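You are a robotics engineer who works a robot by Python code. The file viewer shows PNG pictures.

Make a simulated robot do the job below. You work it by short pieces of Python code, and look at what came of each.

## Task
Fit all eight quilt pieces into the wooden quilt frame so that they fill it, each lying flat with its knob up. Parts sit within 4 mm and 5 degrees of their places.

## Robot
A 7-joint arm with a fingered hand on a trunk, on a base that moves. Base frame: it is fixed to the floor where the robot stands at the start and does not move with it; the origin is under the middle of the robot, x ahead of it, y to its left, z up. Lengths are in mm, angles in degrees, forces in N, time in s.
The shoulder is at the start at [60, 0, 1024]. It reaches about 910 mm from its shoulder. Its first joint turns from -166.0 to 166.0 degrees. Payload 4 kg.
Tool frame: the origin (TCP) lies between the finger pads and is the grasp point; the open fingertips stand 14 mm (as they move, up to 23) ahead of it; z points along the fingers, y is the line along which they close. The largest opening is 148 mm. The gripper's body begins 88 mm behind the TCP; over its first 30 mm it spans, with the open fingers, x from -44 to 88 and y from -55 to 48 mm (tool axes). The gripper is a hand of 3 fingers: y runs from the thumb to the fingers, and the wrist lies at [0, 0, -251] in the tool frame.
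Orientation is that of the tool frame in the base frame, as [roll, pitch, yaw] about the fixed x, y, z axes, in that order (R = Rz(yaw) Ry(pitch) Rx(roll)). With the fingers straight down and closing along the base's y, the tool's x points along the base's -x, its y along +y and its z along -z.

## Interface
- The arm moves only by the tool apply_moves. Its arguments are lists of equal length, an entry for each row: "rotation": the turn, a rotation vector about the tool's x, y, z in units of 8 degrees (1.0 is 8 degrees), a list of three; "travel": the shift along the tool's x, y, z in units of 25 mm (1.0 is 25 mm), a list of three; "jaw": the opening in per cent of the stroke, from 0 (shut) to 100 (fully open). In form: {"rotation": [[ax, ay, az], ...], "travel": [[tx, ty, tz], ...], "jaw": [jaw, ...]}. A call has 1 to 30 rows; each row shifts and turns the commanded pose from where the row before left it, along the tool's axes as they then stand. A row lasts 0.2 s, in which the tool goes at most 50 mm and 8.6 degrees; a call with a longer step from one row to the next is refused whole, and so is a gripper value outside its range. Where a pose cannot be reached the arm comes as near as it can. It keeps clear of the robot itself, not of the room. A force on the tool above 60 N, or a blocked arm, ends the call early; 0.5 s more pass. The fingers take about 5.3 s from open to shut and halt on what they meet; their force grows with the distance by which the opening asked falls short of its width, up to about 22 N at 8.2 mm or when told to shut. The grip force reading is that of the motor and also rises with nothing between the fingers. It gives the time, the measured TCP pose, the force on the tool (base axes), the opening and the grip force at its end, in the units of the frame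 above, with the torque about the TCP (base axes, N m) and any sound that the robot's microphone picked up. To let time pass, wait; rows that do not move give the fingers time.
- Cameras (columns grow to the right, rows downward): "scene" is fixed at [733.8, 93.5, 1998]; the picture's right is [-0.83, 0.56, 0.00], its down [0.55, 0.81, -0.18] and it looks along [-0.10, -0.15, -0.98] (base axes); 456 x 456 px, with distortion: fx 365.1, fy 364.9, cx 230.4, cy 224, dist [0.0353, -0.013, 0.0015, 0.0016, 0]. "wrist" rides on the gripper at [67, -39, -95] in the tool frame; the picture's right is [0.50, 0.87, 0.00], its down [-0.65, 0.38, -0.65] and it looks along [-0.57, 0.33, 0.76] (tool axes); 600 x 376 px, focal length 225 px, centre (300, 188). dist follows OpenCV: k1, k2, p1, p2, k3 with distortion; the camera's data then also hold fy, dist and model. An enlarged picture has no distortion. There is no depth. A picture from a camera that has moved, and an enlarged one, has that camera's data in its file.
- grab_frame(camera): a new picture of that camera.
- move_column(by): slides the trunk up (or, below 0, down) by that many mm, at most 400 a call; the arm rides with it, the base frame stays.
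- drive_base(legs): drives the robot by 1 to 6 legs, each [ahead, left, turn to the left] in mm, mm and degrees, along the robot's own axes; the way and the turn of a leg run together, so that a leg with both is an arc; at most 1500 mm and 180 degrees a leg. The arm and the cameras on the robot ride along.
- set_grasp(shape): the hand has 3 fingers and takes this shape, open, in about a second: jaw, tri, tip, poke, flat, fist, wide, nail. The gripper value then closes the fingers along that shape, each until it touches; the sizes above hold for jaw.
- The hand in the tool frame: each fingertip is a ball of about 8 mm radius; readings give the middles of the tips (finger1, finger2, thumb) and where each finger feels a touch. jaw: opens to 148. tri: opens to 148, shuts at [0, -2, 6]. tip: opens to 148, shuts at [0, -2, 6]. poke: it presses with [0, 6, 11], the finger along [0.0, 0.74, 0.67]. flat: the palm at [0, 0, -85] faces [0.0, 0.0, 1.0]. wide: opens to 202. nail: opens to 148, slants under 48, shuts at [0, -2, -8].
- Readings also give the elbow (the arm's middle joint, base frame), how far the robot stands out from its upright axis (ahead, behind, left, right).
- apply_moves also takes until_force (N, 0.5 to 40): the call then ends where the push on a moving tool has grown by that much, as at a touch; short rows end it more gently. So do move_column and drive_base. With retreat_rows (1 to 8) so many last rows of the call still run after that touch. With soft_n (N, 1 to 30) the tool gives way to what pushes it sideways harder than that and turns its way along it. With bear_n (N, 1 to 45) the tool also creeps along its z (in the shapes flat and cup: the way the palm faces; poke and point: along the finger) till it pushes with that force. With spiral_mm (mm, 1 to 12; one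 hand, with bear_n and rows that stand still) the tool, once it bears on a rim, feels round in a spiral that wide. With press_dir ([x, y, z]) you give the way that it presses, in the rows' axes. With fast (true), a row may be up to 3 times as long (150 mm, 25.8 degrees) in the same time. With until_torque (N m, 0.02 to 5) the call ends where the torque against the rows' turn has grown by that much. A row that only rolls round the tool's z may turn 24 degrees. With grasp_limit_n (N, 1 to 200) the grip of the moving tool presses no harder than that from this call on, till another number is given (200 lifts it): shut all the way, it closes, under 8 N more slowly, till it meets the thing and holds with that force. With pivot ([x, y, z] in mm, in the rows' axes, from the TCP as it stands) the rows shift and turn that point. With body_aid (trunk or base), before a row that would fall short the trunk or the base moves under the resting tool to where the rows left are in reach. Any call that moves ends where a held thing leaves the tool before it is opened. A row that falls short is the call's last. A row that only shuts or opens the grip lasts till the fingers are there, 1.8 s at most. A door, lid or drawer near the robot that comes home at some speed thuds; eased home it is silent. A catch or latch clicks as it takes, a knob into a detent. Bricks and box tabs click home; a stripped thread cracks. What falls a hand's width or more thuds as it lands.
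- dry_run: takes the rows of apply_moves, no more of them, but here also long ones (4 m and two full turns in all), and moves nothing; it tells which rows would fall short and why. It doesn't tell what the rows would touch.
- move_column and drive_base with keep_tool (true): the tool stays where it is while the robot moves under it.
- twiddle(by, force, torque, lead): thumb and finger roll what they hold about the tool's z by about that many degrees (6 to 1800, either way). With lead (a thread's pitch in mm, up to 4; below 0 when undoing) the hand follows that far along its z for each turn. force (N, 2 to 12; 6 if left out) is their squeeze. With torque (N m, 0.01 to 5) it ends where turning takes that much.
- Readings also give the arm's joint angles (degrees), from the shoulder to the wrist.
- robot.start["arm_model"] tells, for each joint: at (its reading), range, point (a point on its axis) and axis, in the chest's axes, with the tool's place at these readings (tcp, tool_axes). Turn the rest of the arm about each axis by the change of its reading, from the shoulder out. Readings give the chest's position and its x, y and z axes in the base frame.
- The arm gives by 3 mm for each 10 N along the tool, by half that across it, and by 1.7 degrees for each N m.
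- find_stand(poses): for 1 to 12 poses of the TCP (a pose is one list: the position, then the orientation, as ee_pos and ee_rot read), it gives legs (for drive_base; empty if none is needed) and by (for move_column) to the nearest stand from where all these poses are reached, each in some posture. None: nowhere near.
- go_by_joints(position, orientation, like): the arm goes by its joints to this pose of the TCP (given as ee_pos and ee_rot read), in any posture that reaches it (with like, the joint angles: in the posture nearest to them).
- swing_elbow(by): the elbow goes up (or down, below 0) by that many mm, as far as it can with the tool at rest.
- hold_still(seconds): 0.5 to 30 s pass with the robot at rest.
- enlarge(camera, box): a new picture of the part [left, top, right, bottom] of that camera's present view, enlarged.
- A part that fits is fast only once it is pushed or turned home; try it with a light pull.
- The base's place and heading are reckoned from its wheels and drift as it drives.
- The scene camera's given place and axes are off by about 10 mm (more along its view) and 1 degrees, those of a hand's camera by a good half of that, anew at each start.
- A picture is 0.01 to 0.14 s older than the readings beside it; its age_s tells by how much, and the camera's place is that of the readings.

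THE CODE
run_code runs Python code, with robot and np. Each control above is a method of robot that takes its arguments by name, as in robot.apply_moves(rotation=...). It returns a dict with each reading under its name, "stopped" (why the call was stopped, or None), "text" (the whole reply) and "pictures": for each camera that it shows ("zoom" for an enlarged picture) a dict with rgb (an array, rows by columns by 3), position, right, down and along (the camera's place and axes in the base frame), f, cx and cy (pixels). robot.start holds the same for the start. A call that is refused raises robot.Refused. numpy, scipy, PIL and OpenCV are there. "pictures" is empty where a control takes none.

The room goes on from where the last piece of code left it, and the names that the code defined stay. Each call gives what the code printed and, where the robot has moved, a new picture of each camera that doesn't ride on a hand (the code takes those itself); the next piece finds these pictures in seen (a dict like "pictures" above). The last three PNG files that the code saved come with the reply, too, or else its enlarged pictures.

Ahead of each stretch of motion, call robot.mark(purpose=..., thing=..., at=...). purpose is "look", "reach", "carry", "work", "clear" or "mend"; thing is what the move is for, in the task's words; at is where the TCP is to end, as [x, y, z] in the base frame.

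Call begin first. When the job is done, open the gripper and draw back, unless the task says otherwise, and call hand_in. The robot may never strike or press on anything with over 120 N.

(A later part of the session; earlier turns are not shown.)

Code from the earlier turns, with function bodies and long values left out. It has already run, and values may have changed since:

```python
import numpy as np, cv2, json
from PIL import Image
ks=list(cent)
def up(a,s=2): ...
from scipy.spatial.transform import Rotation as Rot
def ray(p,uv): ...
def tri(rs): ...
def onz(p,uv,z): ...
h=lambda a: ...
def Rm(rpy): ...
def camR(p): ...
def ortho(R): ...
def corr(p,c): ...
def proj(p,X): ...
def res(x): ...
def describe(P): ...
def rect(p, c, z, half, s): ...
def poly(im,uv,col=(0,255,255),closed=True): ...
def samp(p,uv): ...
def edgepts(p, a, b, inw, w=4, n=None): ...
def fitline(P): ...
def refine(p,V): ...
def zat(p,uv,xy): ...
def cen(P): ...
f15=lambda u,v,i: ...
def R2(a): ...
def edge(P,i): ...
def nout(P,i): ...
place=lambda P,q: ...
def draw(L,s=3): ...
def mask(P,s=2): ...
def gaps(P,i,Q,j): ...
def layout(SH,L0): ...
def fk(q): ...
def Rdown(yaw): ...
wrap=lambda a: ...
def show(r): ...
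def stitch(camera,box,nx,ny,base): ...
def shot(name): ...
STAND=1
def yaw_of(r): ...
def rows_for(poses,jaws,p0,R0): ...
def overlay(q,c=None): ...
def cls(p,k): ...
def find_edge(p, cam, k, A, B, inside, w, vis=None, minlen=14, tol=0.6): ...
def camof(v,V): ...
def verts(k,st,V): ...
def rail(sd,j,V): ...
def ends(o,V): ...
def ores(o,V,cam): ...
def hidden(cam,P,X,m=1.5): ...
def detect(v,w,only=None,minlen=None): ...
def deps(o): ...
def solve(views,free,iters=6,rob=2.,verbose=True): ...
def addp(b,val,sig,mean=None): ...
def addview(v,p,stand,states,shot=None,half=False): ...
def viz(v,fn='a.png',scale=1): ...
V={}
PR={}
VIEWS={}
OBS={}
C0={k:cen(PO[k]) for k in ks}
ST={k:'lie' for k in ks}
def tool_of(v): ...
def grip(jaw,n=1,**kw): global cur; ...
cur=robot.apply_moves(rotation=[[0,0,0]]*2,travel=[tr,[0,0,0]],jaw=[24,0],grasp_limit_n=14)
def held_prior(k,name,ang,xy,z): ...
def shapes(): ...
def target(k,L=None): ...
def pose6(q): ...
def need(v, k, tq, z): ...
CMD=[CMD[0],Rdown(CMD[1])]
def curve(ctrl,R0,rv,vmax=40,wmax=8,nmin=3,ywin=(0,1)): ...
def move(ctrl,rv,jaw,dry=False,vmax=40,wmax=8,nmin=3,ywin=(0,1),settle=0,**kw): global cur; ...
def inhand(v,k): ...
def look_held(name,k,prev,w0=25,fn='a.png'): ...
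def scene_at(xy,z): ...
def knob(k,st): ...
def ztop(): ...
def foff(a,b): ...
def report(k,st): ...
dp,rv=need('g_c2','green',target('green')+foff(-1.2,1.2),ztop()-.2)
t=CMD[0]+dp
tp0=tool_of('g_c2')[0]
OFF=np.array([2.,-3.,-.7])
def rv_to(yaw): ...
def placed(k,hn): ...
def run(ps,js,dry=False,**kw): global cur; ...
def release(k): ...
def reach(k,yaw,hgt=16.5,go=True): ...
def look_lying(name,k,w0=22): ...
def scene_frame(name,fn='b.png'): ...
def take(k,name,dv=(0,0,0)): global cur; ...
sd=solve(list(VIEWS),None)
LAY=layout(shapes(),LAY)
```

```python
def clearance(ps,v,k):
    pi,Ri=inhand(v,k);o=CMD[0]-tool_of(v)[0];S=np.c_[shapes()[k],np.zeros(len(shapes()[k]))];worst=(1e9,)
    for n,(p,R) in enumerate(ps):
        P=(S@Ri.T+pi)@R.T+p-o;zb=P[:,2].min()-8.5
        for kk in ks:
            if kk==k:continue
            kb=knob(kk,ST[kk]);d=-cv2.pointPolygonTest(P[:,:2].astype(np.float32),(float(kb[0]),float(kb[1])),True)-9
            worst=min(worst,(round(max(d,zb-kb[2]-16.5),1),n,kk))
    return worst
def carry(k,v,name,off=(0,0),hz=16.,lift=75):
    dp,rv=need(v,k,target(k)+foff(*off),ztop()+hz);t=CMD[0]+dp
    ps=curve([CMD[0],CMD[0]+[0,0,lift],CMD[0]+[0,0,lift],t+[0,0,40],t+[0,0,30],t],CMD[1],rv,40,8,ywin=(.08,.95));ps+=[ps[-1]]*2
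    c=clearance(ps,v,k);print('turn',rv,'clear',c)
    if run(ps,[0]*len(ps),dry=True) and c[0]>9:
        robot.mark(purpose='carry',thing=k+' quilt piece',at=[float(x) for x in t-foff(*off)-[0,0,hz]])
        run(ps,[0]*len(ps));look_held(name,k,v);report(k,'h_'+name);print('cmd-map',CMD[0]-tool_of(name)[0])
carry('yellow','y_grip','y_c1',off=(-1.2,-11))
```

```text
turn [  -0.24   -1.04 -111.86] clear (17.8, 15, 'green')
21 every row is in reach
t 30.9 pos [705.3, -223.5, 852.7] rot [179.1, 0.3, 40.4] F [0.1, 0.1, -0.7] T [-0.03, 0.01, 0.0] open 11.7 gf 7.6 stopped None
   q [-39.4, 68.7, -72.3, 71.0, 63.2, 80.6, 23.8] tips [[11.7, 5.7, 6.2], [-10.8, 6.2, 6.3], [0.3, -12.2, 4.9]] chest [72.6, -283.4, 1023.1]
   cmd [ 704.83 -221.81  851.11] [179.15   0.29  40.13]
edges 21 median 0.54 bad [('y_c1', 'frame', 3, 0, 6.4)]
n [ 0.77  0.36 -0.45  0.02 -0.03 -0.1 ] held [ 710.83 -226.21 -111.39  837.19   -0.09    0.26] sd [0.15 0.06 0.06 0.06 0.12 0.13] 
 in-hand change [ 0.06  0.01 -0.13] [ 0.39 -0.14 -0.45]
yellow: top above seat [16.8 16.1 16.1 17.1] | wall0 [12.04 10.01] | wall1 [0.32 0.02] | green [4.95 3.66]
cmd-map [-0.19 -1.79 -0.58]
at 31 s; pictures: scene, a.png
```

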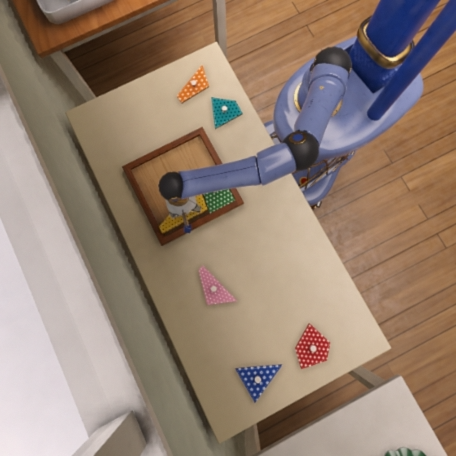

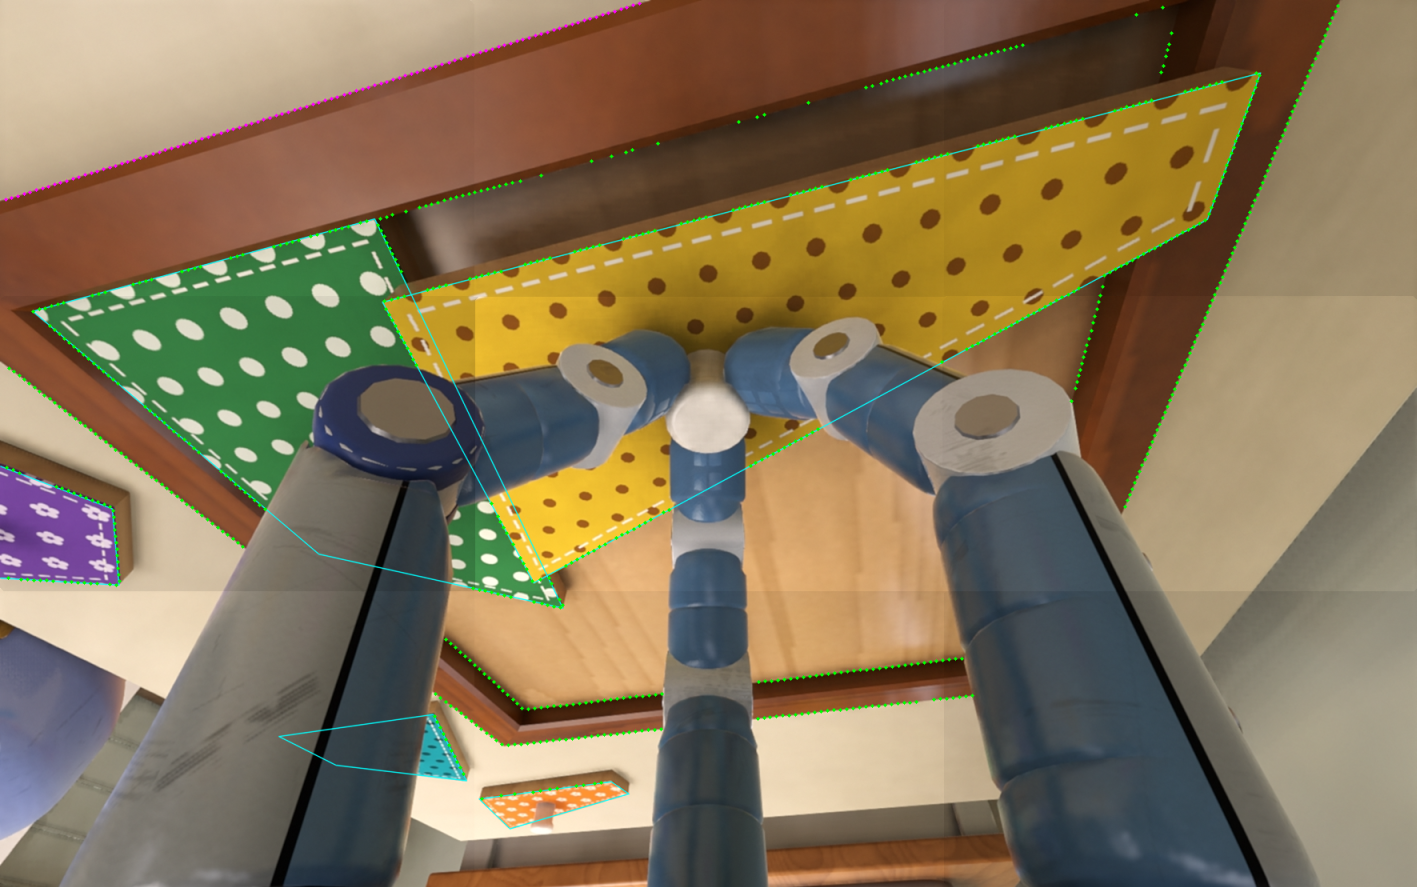

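```python
def step(k,v,name,off=(0,0),hz=1.5,early=12,vmax=4,uf=3,dang=0,w0=15,tq=None,**kw):
    tq=(target(k) if tq is None else tq)+foff(*off)+[0,0,dang]
    dp,rv=need(v,k,tq,ztop()+hz);t=CMD[0]+dp;tp0,Rp0=tool_of(v)
    move([t+[0,0,early],t],rv,0,vmax=vmax,ywin=(0,.5),settle=2,until_force=uf,**kw)
    look_held(name,k,v,w0);report(k,'h_'+name);print('moved',tool_of(name)[0]-tp0,np.degrees(Rot.from_matrix(tool_of(name)[1]@Rp0.T).as_rotvec()),'asked',dp,rv,'cmd-map',CMD[0]-tool_of(name)[0])
step('yellow','y_c1','y_c2',off=(-1.2,-10.5))
```

```text
t 32.7 pos [700.9, -221.9, 837.6] rot [179.1, 0.3, 39.4] F [0.8, -0.6, -0.2] T [0.0, 0.01, 0.0] open 11.7 gf 6.9 stopped None
   q [-39.9, 69.5, -71.4, 72.5, 63.8, 79.0, 24.2] tips [[11.7, 5.7, 6.2], [-10.8, 6.2, 6.3], [0.3, -12.2, 4.9]] chest [72.6, -283.3, 1023.1]
   cmd [ 702.86 -221.43  836.01] [179.04   0.04  39.45]
edges 21 median 0.76 bad [('y_c2', 'green', 0, None, 4.6), ('y_c2', 'frame', 3, 0, 5.9)]
n [ 0.24  0.21 -0.8  -0.02  0.03 -0.12] held [ 708.08 -225.28 -112.39  822.55   -0.05    0.34] sd [0.15 0.05 0.06 0.06 0.12 0.13] 
 in-hand change [ 0.06  0.04 -0.03] [ 0.06 -0.03  0.01]
yellow: top above seat [2.3 1.3 1.4 2.5] | wall0 [10.26 11.07] | wall1 [2.44 2.57] | green [0.82 1.29]
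moved [ -2.71   1.01 -14.66] [ 0.01  0.01 -0.98] asked [ -1.96   0.39 -15.1 ] [ 0.08 -0.26 -0.68] cmd-map [ 0.55 -2.41 -1.02]
at 33 s; pictures: scene, a.png
```

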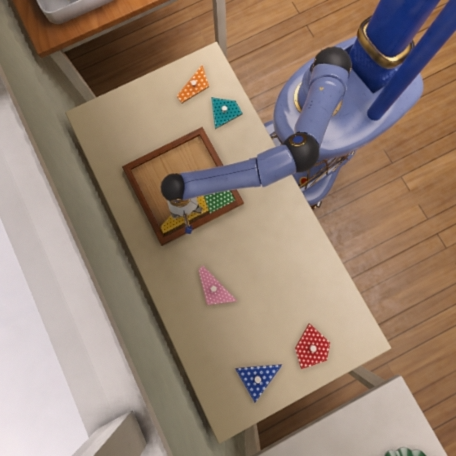

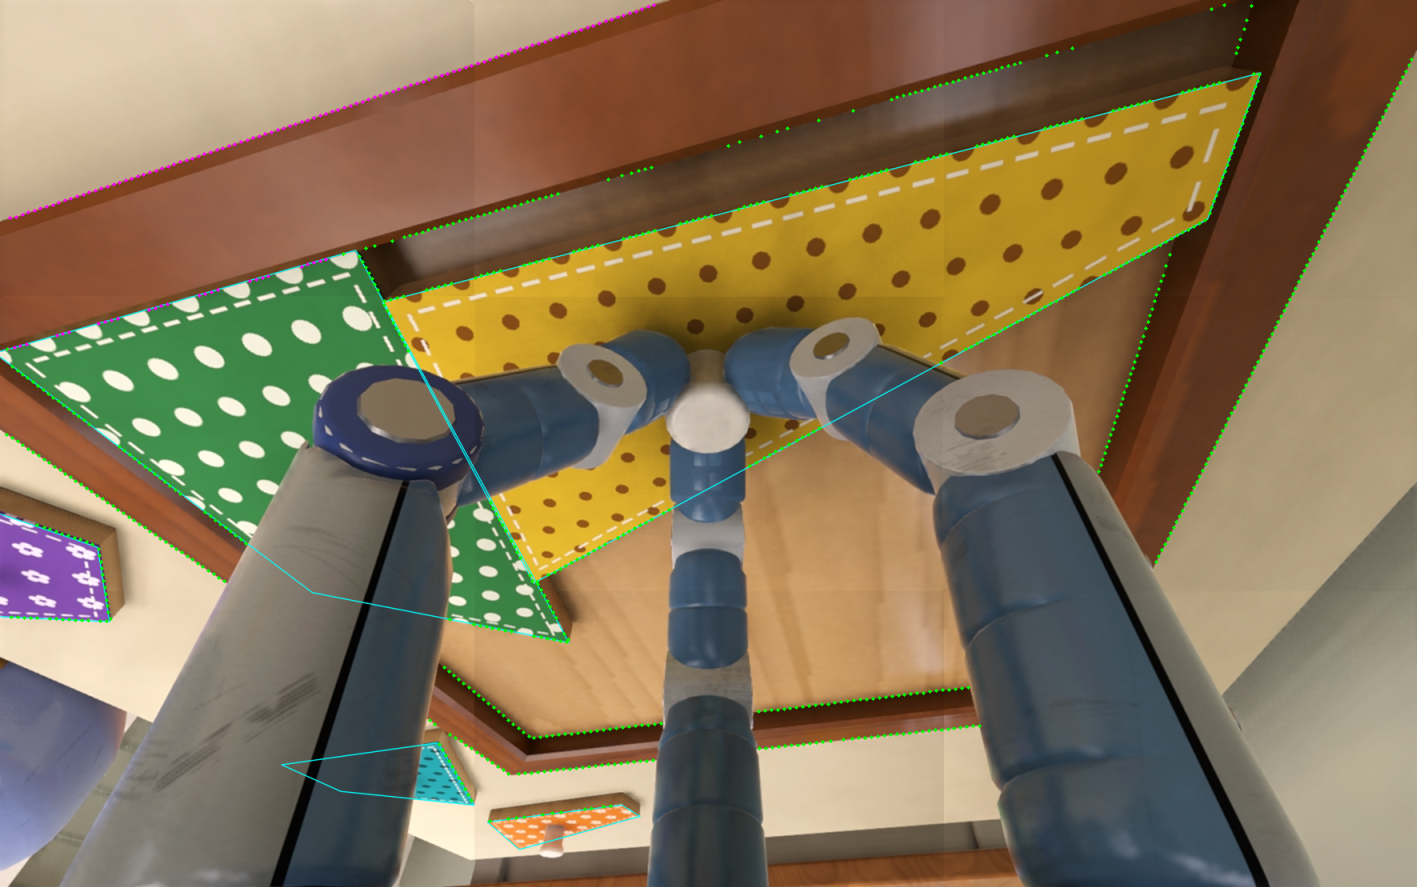

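```python
step('yellow','y_c2','y_c3',off=(1.1,1.1),hz=.1,early=1.5,vmax=3,uf=6,w0=10)
```

```text
t 34.5 pos [706.8, -212.3, 835.5] rot [178.7, -0.4, 39.9] F [0.8, -1.4, -0.1] T [-0.05, -0.01, 0.02] open 11.7 gf 6.9 stopped None
   q [-40.5, 69.6, -71.0, 71.7, 64.0, 78.3, 25.0] tips [[11.4, 7.1, 6.3], [-10.8, 6.2, 6.3], [0.3, -12.2, 4.9]] chest [72.5, -283.4, 1023.1]
   cmd [ 707.13 -210.8   834.13] [178.87  -0.25  39.75]
edges 20 median 0.67 bad [('y_c3', 'frame', 3, 0, 5.6)]
n [ 0.8   1.55 -0.4  -0.09  0.03 -0.02] held [ 712.24 -214.8  -112.09  820.97   -0.11   -0.04] sd [0.15 0.07 0.06 0.06 0.13 0.13] 
 in-hand change [-0.25  0.05  0.07] [ 0.07 -0.28  0.25]
yellow: top above seat [0.2 0.4 0.4 0.4] | wall0 [-0.28 -0.32] | wall1 [-0.28 -0.28] | green [2.49 2.43]
moved [ 4.09 10.61 -1.57] [ 0.07 -0.63  0.55] asked [ 4.27 10.62 -1.88] [ 0.05 -0.34  0.31] cmd-map [ 0.73 -2.4  -1.32]
at 35 s; pictures: scene, a.png
```

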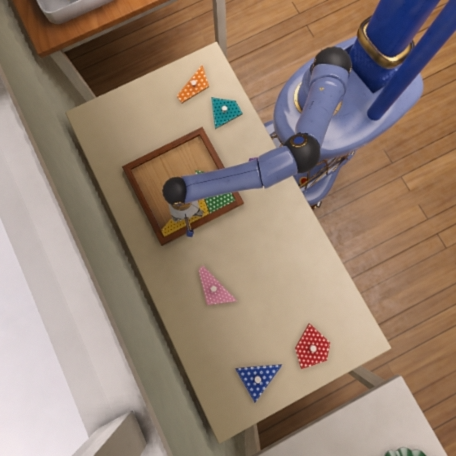

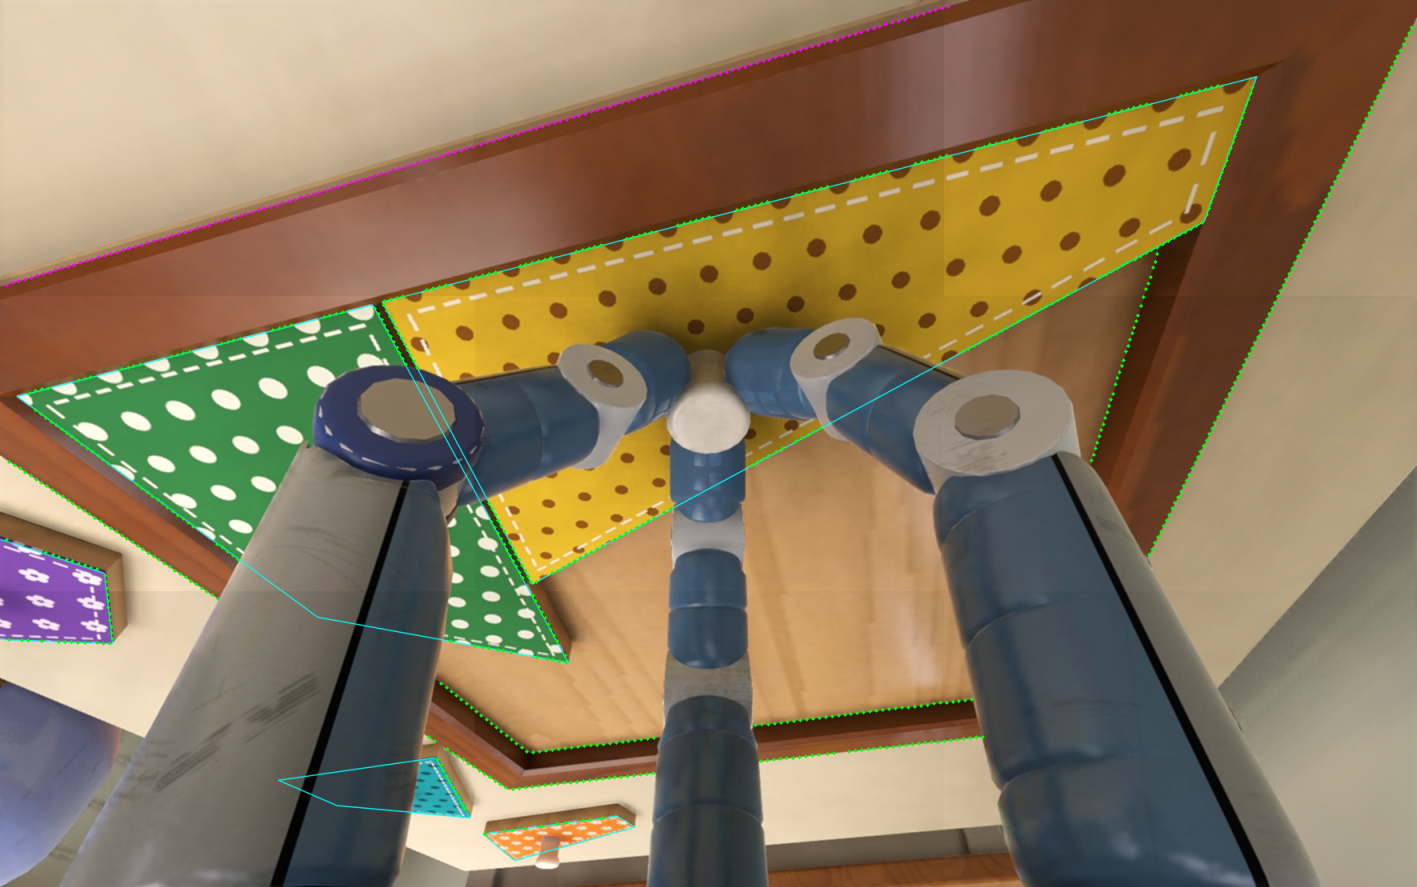

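```python
src=open('lib.py').read()
src=src.replace("return lambda X:~np.any([np.zeros(len(X),bool)]+","return lambda X:~np.any([wallhid(cam,X) if me and p['states'][me]!='lie' else np.zeros(len(X),bool)]+")
src=src.replace("out=[o for o in out if (o['k'],o['i']) not in p.get('skip',())]","out=[o for o in out if (o['k'],o['i']) not in p.get('skip',()) and not(o['k']=='frame' and o['i']==3 and o['j']==0)]")
src+='''
def wallhid(cam,X):
    o=cam['position'];x,y,a=V['fp'];Ho,Hi,ci,zb,zf,zt,cih,co,coh=V['fd'];hid=np.zeros(len(X),bool)
    Q=(X[:,:2]-[x,y])@R2(a)
    for z,r in((zt,Hi+ci),(zt-cih+.5,Hi)):
        z=z+V['zp'][0];Y=((o+((z-o[2])/(X[:,2]-o[2]))[:,None]*(X-o))[:,:2]-[x,y])@R2(a)
        hid|=((np.abs(Y)>r-.3)&(np.abs(Y)>np.abs(Q))).any(1)&(z>X[:,2])
    return hid&(np.abs(Q).max(1)<Hi+2)
'''
open('lib.py','w').write(src);exec(src)
placed('yellow','h_y_c3')
OFF=np.array([1.3,-2.7,-.7])
release('yellow')
if not cur['stopped'] and reach('teal',20,16):
    scene_frame('SF2');look_lying('t_down','teal')
```

```text
t 37.2 pos [707.3, -210.0, 862.4] rot [178.7, -0.4, 39.9] F [-0.2, 1.1, -0.3] T [0.0, 0.0, -0.03] open 38.3 gf 0.1 stopped None
   q [-40.7, 68.3, -73.4, 70.4, 63.5, 81.4, 25.7] tips [[22.0, 13.6, 5.4], [-23.7, 13.5, 6.4], [0.2, -27.1, 6.0]] chest [73.5, -285.1, 1024.0]
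   cmd [ 707.13 -210.8   862.13] [178.87  -0.25  39.75]
16 every row is in reach
t 40.6 pos [401.5, -446.5, 824.8] rot [-179.9, 0.2, 20.2] F [-1.1, -0.4, 0.0] T [-0.02, 0.0, 0.01] open 38.3 gf 0.1 stopped None
   q [-34.3, 50.0, -81.2, 135.2, 63.6, 57.3, -19.8] tips [[22.0, 13.6, 5.4], [-23.7, 13.5, 6.4], [0.2, -27.1, 6.0]] chest [73.3, -285.3, 1023.9]
   cmd [ 402.43 -446.55  824.16] [180.   0.  20.]
edges 17 median 0.81 bad []
green: top above seat [0. 0. 0. 0.] | wall0 [-0.12 -0.06] | wall3 [0.14 0.15] | yellow [2.17 2.08]
yellow: top above seat [0. 0. 0. 0.] | wall0 [0.13 0.45] | wall1 [-0.06 -0.01] | green [2.08 2.17]
edges 8 median 1.62 bad [('t_down', 'orange', 1, None, 4.6), ('t_down', 'orange', 3, None, 4.3)]
n [ 0.08  0.51  0.66 -0.06 -0.03 -0.05] knob-tool [  0.12  -0.37 -15.72] cmd-map [ 1.42 -3.07 -0.42]
at 41 s; pictures: scene, b.png, a.png
```

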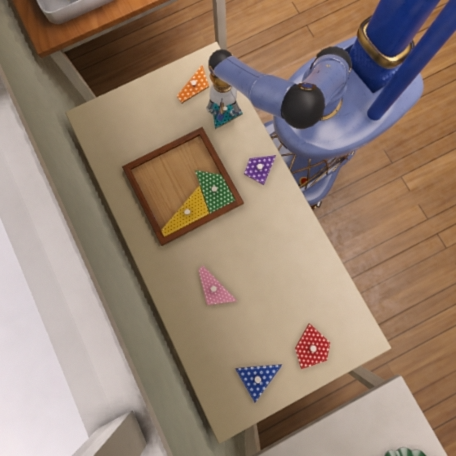

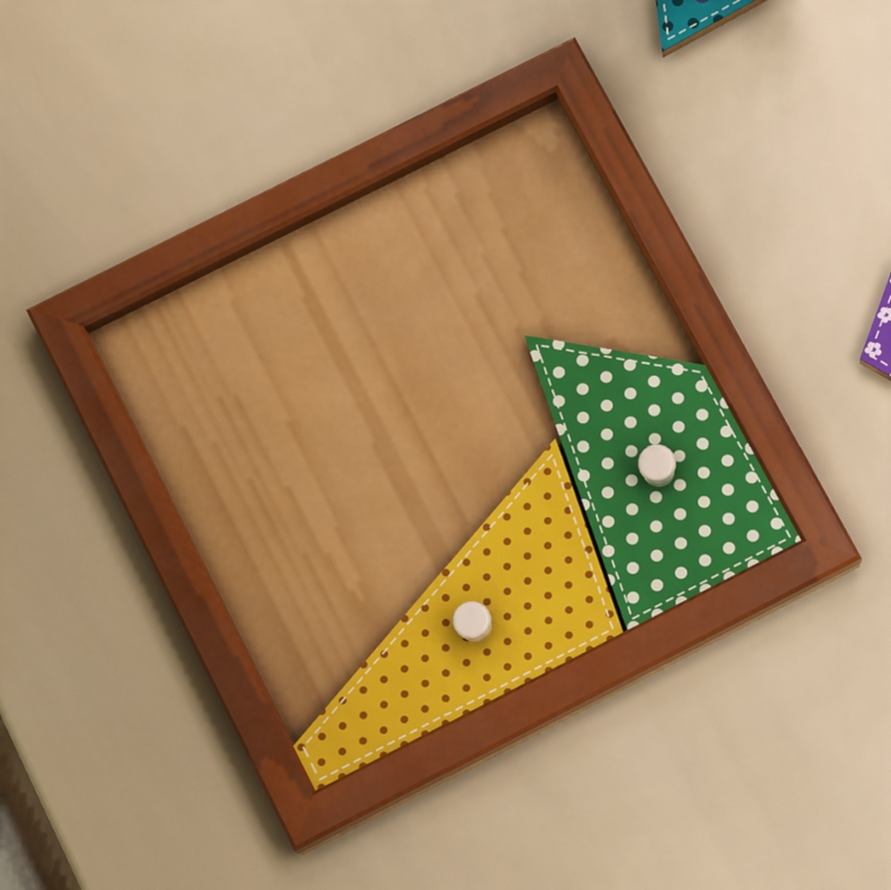

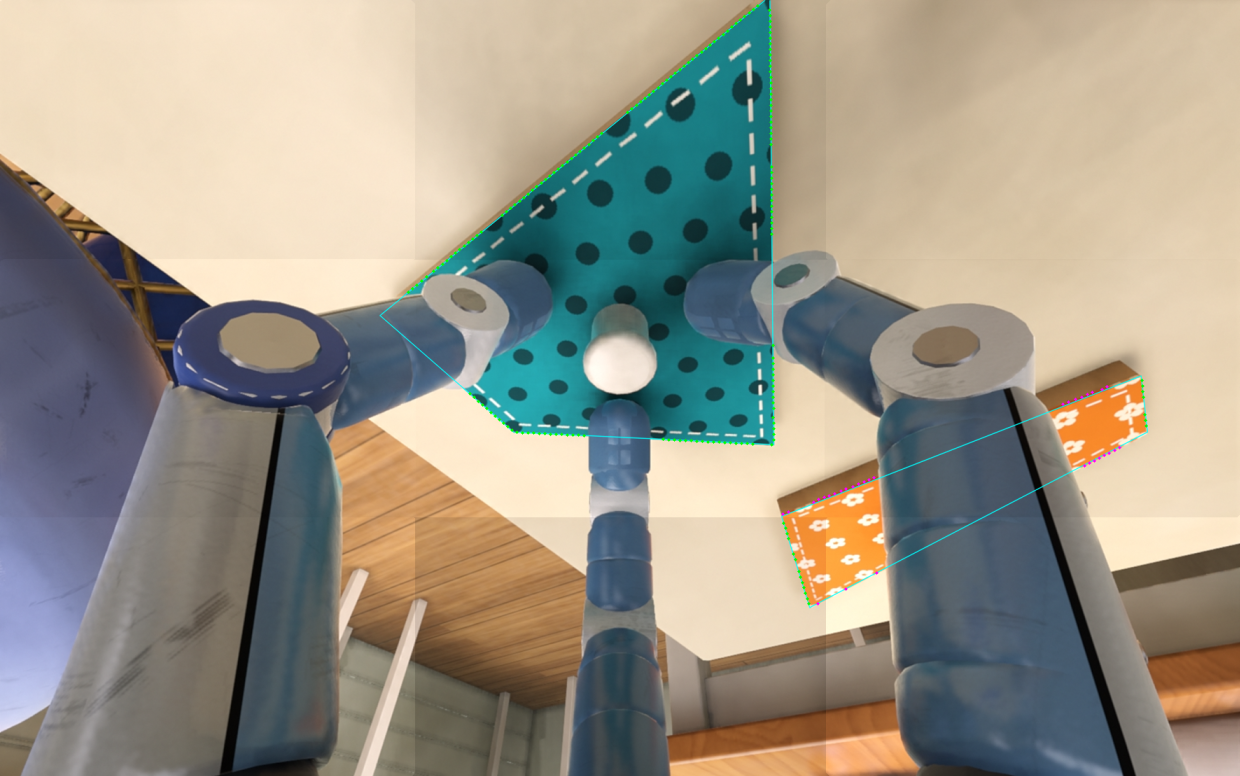

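```python
def refit():
    global LAY
    for v in VIEWS:detect(v,2.5)
    sd=solve(list(VIEWS),None,iters=4)
    for b in['cw','zp','fp','fd','ct','dz']:print(b,V[b])
    LAY=layout(shapes(),LAY)
def carry(k,v,name,off=(0,0),hz=16.,lift=75,down=(),arr=40,ywin=(.08,.95)):
    dp,rv=need(v,k,target(k)+foff(*off),ztop()+hz);t=CMD[0]+dp
    ps=curve([CMD[0],CMD[0]+[0,0,lift],CMD[0]+[0,0,lift],t+[0,0,arr],t+[0,0,arr*.75],t],CMD[1],rv,40,8,ywin=ywin)
    ps+=[(t-[0,0,d],ps[-1][1]) for d in down];ps+=[ps[-1]]*2
    c=clearance(ps,v,k);print('turn',rv,'clear',c)
    if run(ps,[0]*len(ps),dry=True) and c[0]>9:
        robot.mark(purpose='carry',thing=k+' quilt piece',at=[float(x) for x in t-foff(*off)-[0,0,hz]])
        run(ps,[0]*len(ps));look_held(name,k,v);report(k,'h_'+name);print('cmd-map',CMD[0]-tool_of(name)[0])
take('teal','t_grip');refit()
if cur['gripper_force']>5 and np.abs(V['h_t_grip'][4:]).max()<3:
    carry('teal','t_grip','t_c1',off=(-4.5,-6),down=(5,9,12))
```

```text
t 42.4 pos [401.4, -446.4, 824.9] rot [-179.9, 0.1, 20.2] F [0.1, -0.3, 0.0] T [0.02, -0.01, 0.02] open 11.6 gf 7.1 stopped None
   q [-34.4, 49.9, -81.3, 135.3, 63.6, 57.3, -19.8] tips [[10.1, 5.6, 5.3], [-12.7, 7.2, 6.7], [-0.5, -12.6, 5.3]] chest [73.3, -285.3, 1023.9]
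   cmd [ 402.43 -446.55  824.16] [180.   0.  20.]
touch [[4.9, 4.4, 5.0], [-7.8, 4.2, 5.0], [-0.2, -6.6, 5.1]]
edges 8 median 0.47 bad []
change [-1.84 -0.3  -1.48  1.28  0.82  0.58] knob-tool [ -1.47  -1.11 -14.48]
edges 341 median 0.46 bad [('Sfc2', 'frame', 0, 1, 6.7), ('Sfc3', 'frame', 0, 1, 5.5), ('Wframe', 'pink', 2, None, 4.2), ('Wfar', 'red', 2, None, 5.5), ('Sg_c1', 'frame', 3, 4, 5.7), ('t_down', 'orange', 1, None, 6.5)]
cw [ 0.33  3.35  8.17  0.26 -0.02  0.13]
zp [809.01]
fp [ 667.95 -300.62   -6.59]
fd [151.79 130.34   1.98   3.26   3.38  14.18   2.     2.09   1.69]
ct [0.29]
dz [12.05]
gap,half [  1.06 129.78] rms 0.04183422150110312 sd [0.05 0.05]
turn [-0.63 -0.84 22.23] clear (26.2, 13, 'yellow')
19 every row is in reach
t 46.3 pos [757.9, -273.7, 841.3] rot [179.0, -0.6, 42.2] F [0.1, -0.5, -2.2] T [0.01, -0.01, 0.01] open 10.7 gf 4.4 stopped None
   q [-24.5, 72.7, -67.3, 52.4, 62.6, 82.4, 25.1] tips [[11.7, 5.9, 5.1], [-12.7, 7.2, 6.7], [-0.8, -12.8, 5.8]] chest [73.4, -285.2, 1023.9]
   cmd [ 758.84 -275.05  839.12] [179.03  -0.39  42.23]
edges 15 median 0.39 bad [('t_c1', 'frame', 0, 1, 5.8)]
n [-0.73 -0.2   0.4   0.02  0.09 -0.07] held [ 760.76 -277.68   21.26  826.21   -1.02   -0.04] sd [0.11 0.06 0.06 0.16 0.17 0.21] 
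 in-hand change [0.07 0.06 0.16] [-0.74 -1.11 -0.79]
teal: top above seat [6.2 5.5 4.6 4.1] | wall1 [4.49 3.42] | yellow [5.29 3.99]
cmd-map [ 0.55 -3.61 -1.72]
at 46 s; pictures: scene, a.png
```

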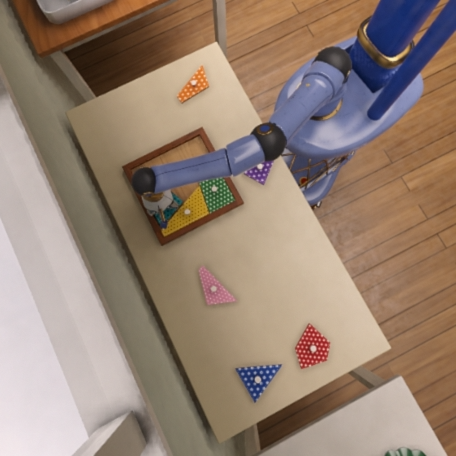

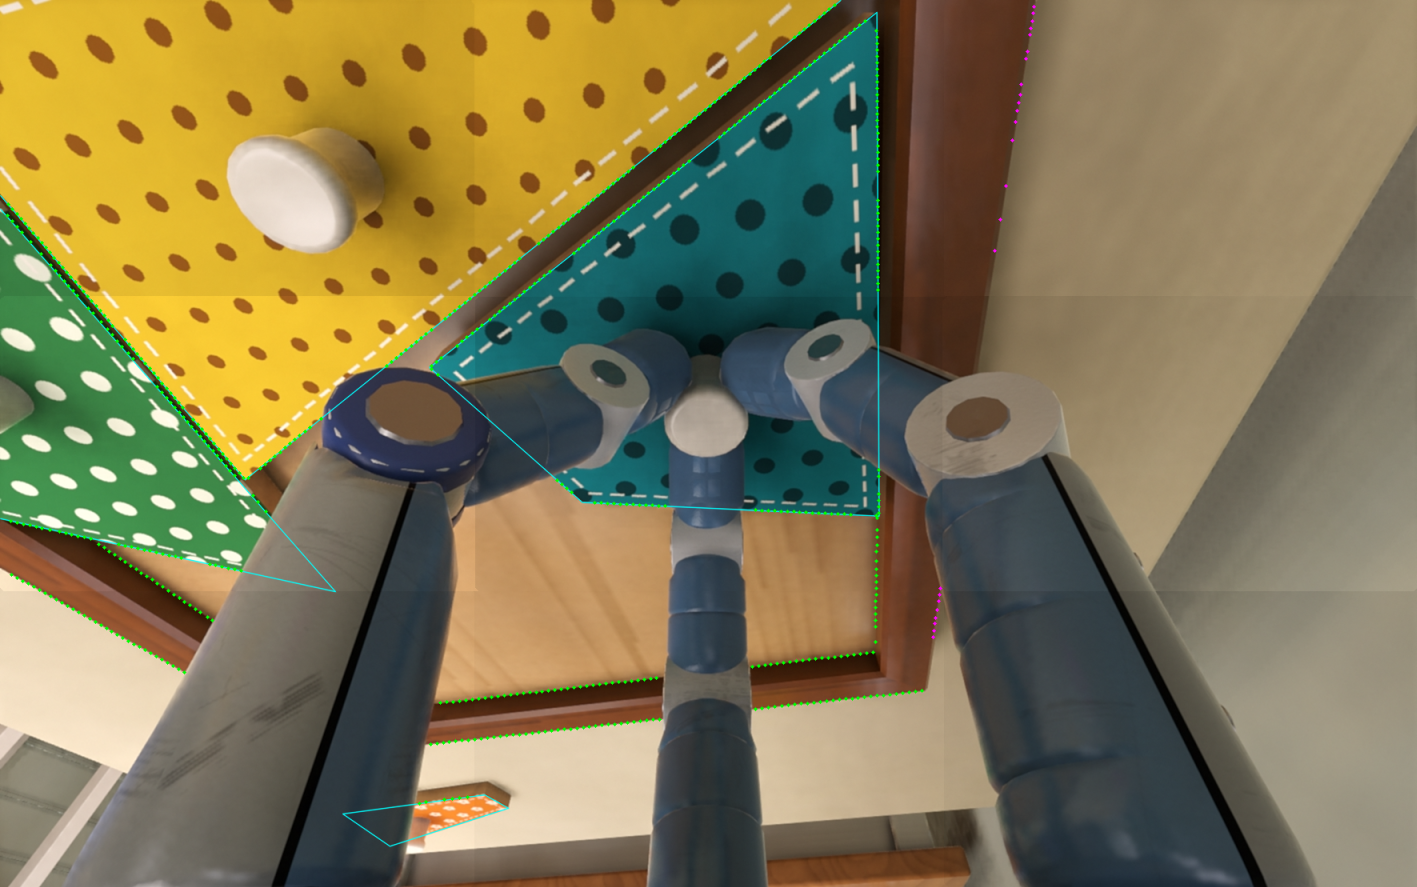

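```python
step('teal','t_c1','t_c2',off=(1.0,2.0),hz=0,early=1.5,vmax=3,uf=6,w0=10)
```

```text
t 48.1 pos [763.3, -268.7, 835.3] rot [179.6, -1.0, 41.8] F [-1.1, -0.5, 0.9] T [-0.01, 0.0, 0.03] open 10.7 gf 5.3 stopped None
   q [-23.3, 73.6, -66.6, 49.6, 63.0, 82.9, 27.0] tips [[11.7, 5.9, 5.1], [-12.7, 7.2, 6.7], [-0.8, -12.8, 5.8]] chest [73.2, -285.3, 1024.0]
   cmd [ 764.01 -268.57  834.07] [179.81  -1.05  41.67]
edges 16 median 0.7 bad []
n [-0.61 -0.58 -0.59  0.11  0.03 -0.02] held [ 765.26 -272.93   20.68  821.07    0.03    0.  ] sd [0.09 0.06 0.06 0.16 0.17 0.21] 
 in-hand change [-0.2  -0.01  0.06] [0.19 0.33 0.11]
teal: top above seat [-0.  0.  0.  0.] | wall1 [-0.1   0.02] | yellow [1.49 1.31]
moved [ 4.75  4.73 -5.  ] [ 0.68  0.15 -0.47] asked [ 5.17  6.48 -5.04] [ 1.02  0.03 -0.55] cmd-map [ 0.98 -1.86 -1.76]
at 48 s; pictures: scene, a.png
```

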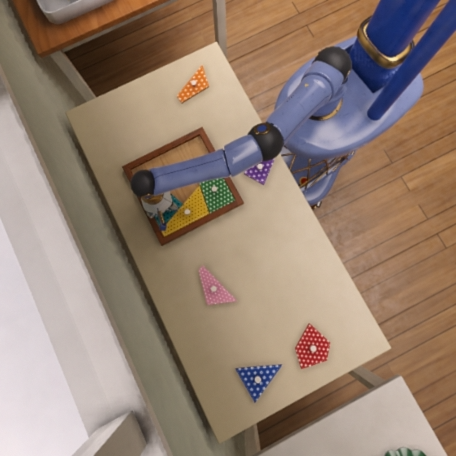

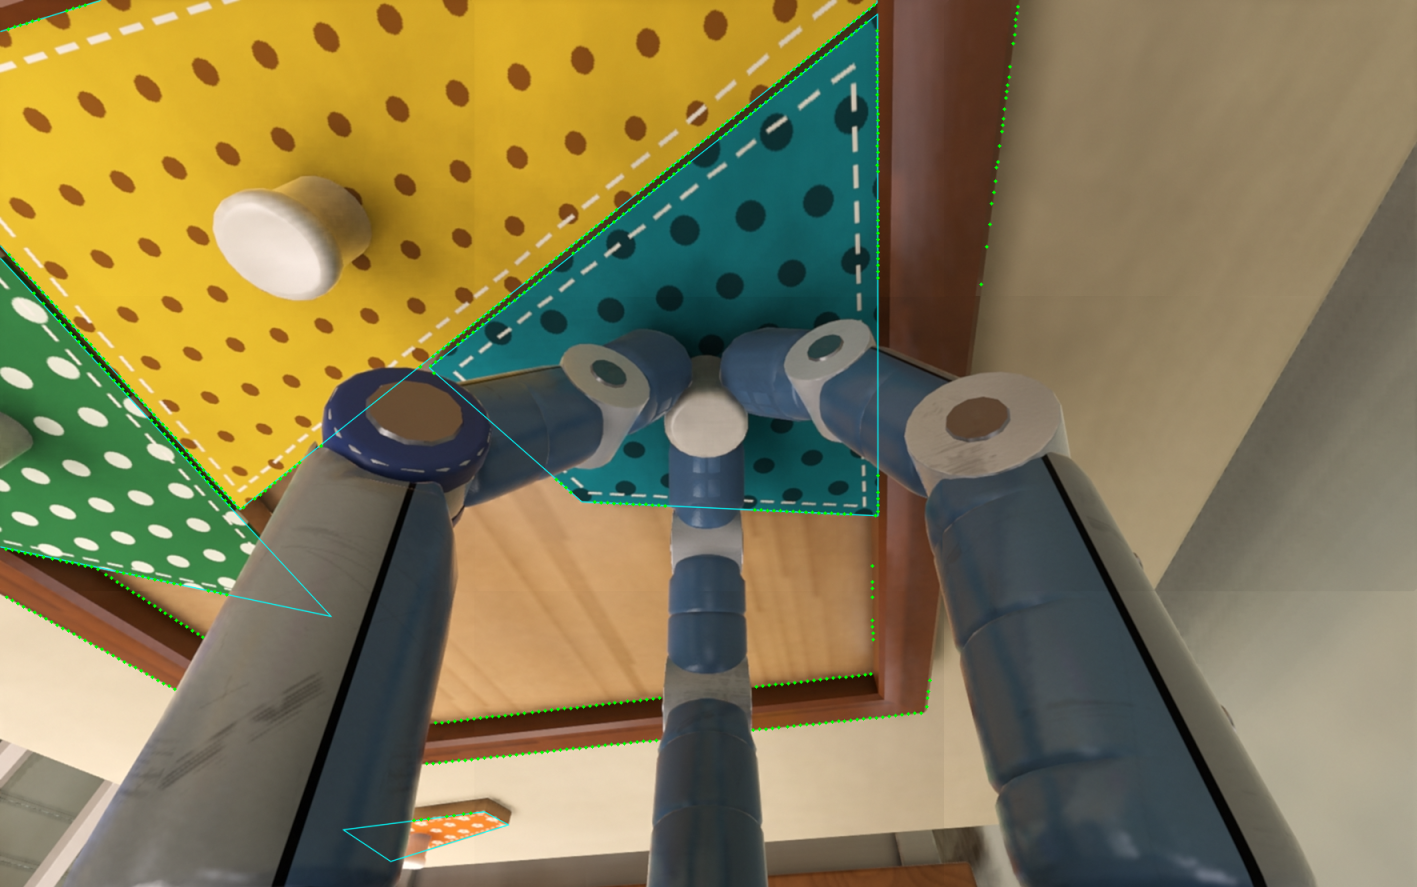

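```python
placed('teal','h_t_c2')
release('teal')
if not cur['stopped'] and reach('orange',115,16):
    scene_frame('SF3');look_lying('o_down','orange')
```

```text
t 51.2 pos [762.5, -267.5, 862.0] rot [179.5, -1.0, 41.8] F [1.2, 0.2, -0.2] T [0.0, -0.04, 0.04] open 37.8 gf 0.1 stopped None
   q [-22.8, 71.5, -66.8, 48.3, 61.5, 85.3, 27.8] tips [[23.9, 12.5, 6.4], [-23.9, 12.9, 5.9], [0.3, -27.3, 5.4]] chest [73.4, -285.2, 1023.9]
   cmd [ 764.01 -268.57  862.07] [179.81  -1.05  41.67]
18 every row is in reach
t 55.0 pos [436.5, -588.7, 825.9] rot [179.9, -0.3, 115.0] F [-0.7, 0.3, 0.7] T [0.01, 0.0, 0.01] open 37.8 gf 0.0 stopped None
   q [0.6, 45.5, -59.9, 111.2, 49.7, 54.3, -110.4] tips [[23.9, 12.5, 6.4], [-23.9, 12.9, 5.9], [0.3, -27.3, 5.4]] chest [73.3, -285.4, 1023.8]
   cmd [ 436.04 -587.49  824.31] [180.   0. 115.]
edges 20 median 0.77 bad [('SF3', 'teal', 2, None, 6.0)]
green: top above seat [0. 0. 0. 0.] | wall0 [-0.12 -0.08] | wall3 [0.05 0.05] | yellow [2.12 2.08]
teal: top above seat [0. 0. 0. 0.] | wall1 [0.01 0.02] | yellow [1.48 1.24]
yellow: top above seat [0. 0. 0. 0.] | wall0 [0.09 0.27] | wall1 [-0.09 -0.05] | teal [1.24 1.48] | green [2.08 2.12]
edges 6 median 1.04 bad []
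n [ 0.22  0.37 -0.55  0.13  0.08  0.06] knob-tool [  0.3    1.24 -15.77] cmd-map [ 1.6  -1.46 -0.47]
at 55 s; pictures: scene, b.png, a.png
```

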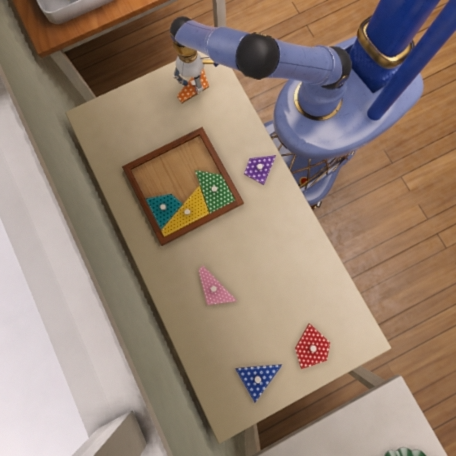

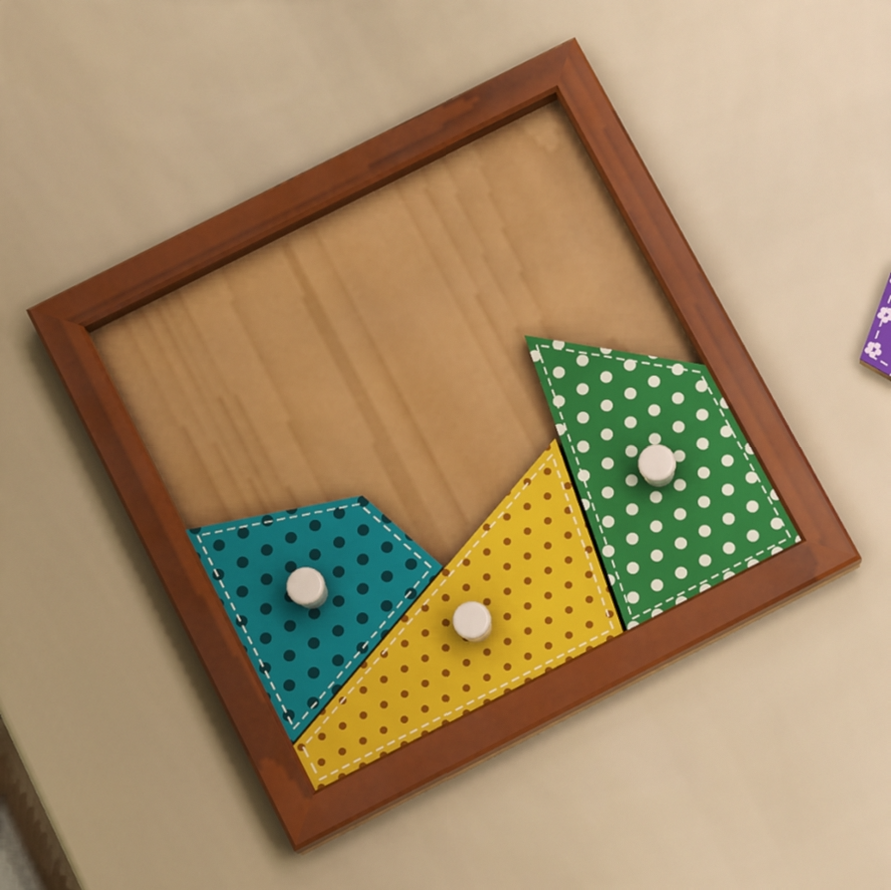

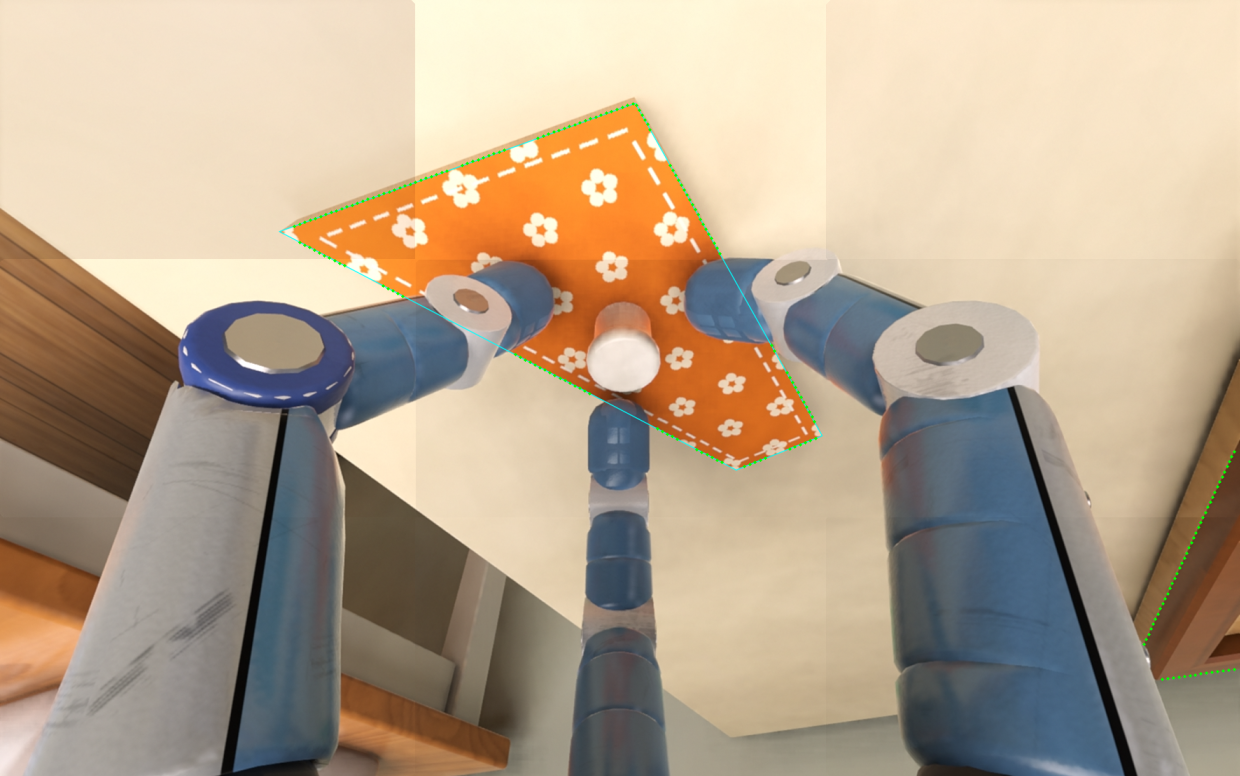

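```python
take('orange','o_grip');refit()
if cur['gripper_force']>5 and np.abs(V['h_o_grip'][4:]).max()<3:
    carry('orange','o_grip','o_c1',off=(-24,3.8),down=(5,9,12),hz=17)
```

```text
t 56.7 pos [436.5, -588.7, 825.7] rot [179.9, -0.3, 114.9] F [-0.6, -0.4, -0.6] T [0.01, 0.01, 0.01] open 12.2 gf 6.9 stopped None
   q [0.6, 45.5, -59.9, 111.2, 49.8, 54.2, -110.4] tips [[13.1, 7.1, 5.5], [-11.5, 6.2, 5.0], [-0.4, -11.6, 5.1]] chest [73.3, -285.4, 1023.8]
   cmd [ 436.04 -587.49  824.31] [180.   0. 115.]
touch [[8.7, 5.2, 4.9], [-6.0, 4.4, 5.0], [-0.1, -5.9, 4.5]]
edges 6 median 0.31 bad []
change [ 0.92  0.9   0.59  2.01  0.13 -0.03] knob-tool [  1.54   2.11 -14.  ]
edges 400 median 0.48 bad [('Sfc2', 'frame', 0, 1, 6.2), ('Sfc3', 'frame', 0, 1, 5.4), ('Wfar', 'red', 2, None, 5.5), ('Sg_c1', 'frame', 3, 4, 5.4), ('SF3', 'teal', 2, None, 5.0)]
cw [ 0.33  3.41  8.13  0.28 -0.02  0.11]
zp [809.01]
fp [ 668.13 -300.59   -6.58]
fd [151.85 130.39   2.01   3.23   3.4   14.22   2.31   2.     1.69]
ct [0.21]
dz [12.16]
gap,half [  0.98 129.82] rms 0.04536718504877395 sd [0.05 0.05]
turn [ -0.17   0.22 -96.  ] clear (38.7, 15, 'teal')
21 every row is in reach
t 61.0 pos [736.8, -363.1, 838.2] rot [-179.9, 0.1, 19.2] F [-0.5, -0.3, 0.1] T [-0.01, 0.0, -0.01] open 12.3 gf 6.8 stopped None
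   q [-19.2, 73.0, -71.0, 58.0, 65.5, 84.0, 36.5] tips [[12.6, 7.6, 4.7], [-11.5, 6.2, 5.0], [-0.4, -11.6, 5.1]] chest [72.3, -285.3, 1022.3]
   cmd [ 736.58 -361.63  839.47] [-179.88    0.22   19.  ]
edges 17 median 1.22 bad []
n [-0.72 -0.76 -0.33 -0.06  0.07  0.04] held [ 729.18 -362.56  -95.48  825.43    0.11    0.16] sd [0.05 0.06 0.05 0.12 0.11 0.26] 
 in-hand change [-0.19  0.29 -0.12] [0.08 0.08 0.42]
orange: top above seat [4.5 4.2 4.  4.1] | wall1 [23.35 23.4 ] | wall2 [5.39 5.46] | teal [3.11 3.14]
cmd-map [ 0.55 -2.72  0.11]
at 61 s; pictures: scene, a.png
```

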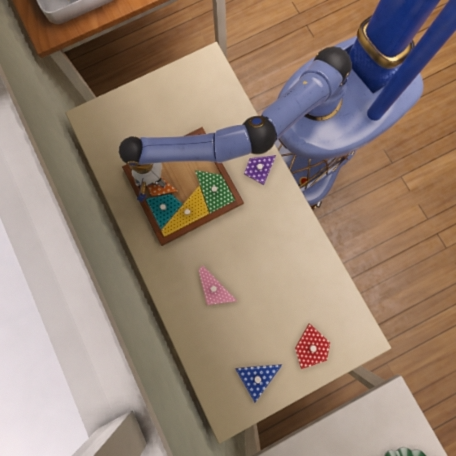

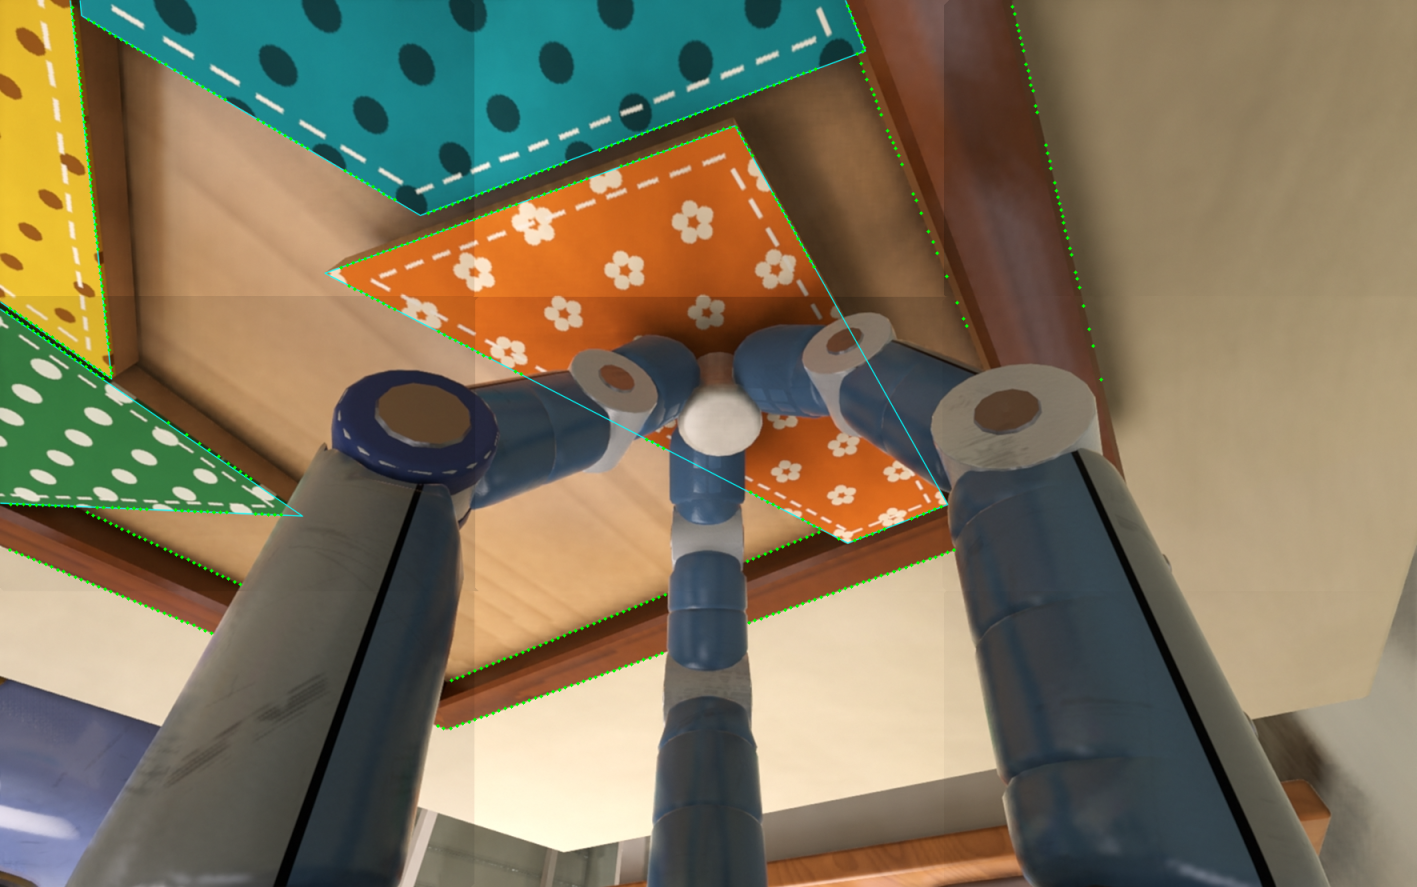

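```python
step('orange','o_c1','o_c2',off=(1.3,-.9),hz=0,early=1.5,vmax=4.5,uf=6,w0=10)
```

```text
t 63.2 pos [759.6, -368.9, 835.6] rot [-179.9, 0.1, 19.2] F [-1.2, 1.1, -0.9] T [0.0, 0.0, 0.0] open 12.2 gf 6.7 stopped None
   q [-13.0, 75.6, -69.6, 46.0, 65.6, 86.2, 41.5] tips [[12.6, 7.6, 4.7], [-11.1, 6.7, 4.6], [-0.4, -11.6, 5.1]] chest [72.2, -285.2, 1022.3]
   cmd [ 759.81 -370.11  835.22] [179.96   0.1   19.05]
edges 16 median 0.88 bad [('o_c2', 'green', 1, None, 7.9)]
n [-0.21 -0.14 -0.38 -0.13  0.    0.04] held [ 751.89 -370.66  -95.39  821.7     0.04    0.24] sd [0.06 0.07 0.05 0.13 0.11 0.26] 
 in-hand change [ 0.03  0.02 -0.  ] [-0.04 -0.08 -0.09]
orange: top above seat [0.7 0.4 0.4 0.5] | wall1 [-0.06 -0.19] | wall2 [0.01 0.04] | teal [1.71 1.6 ]
moved [22.68 -8.09 -3.73] [-0.    0.02  0.01] asked [23.23 -8.48 -4.25] [-0.11 -0.16  0.05] cmd-map [ 1.1  -3.12 -0.4 ]
at 63 s; pictures: scene, a.png
```

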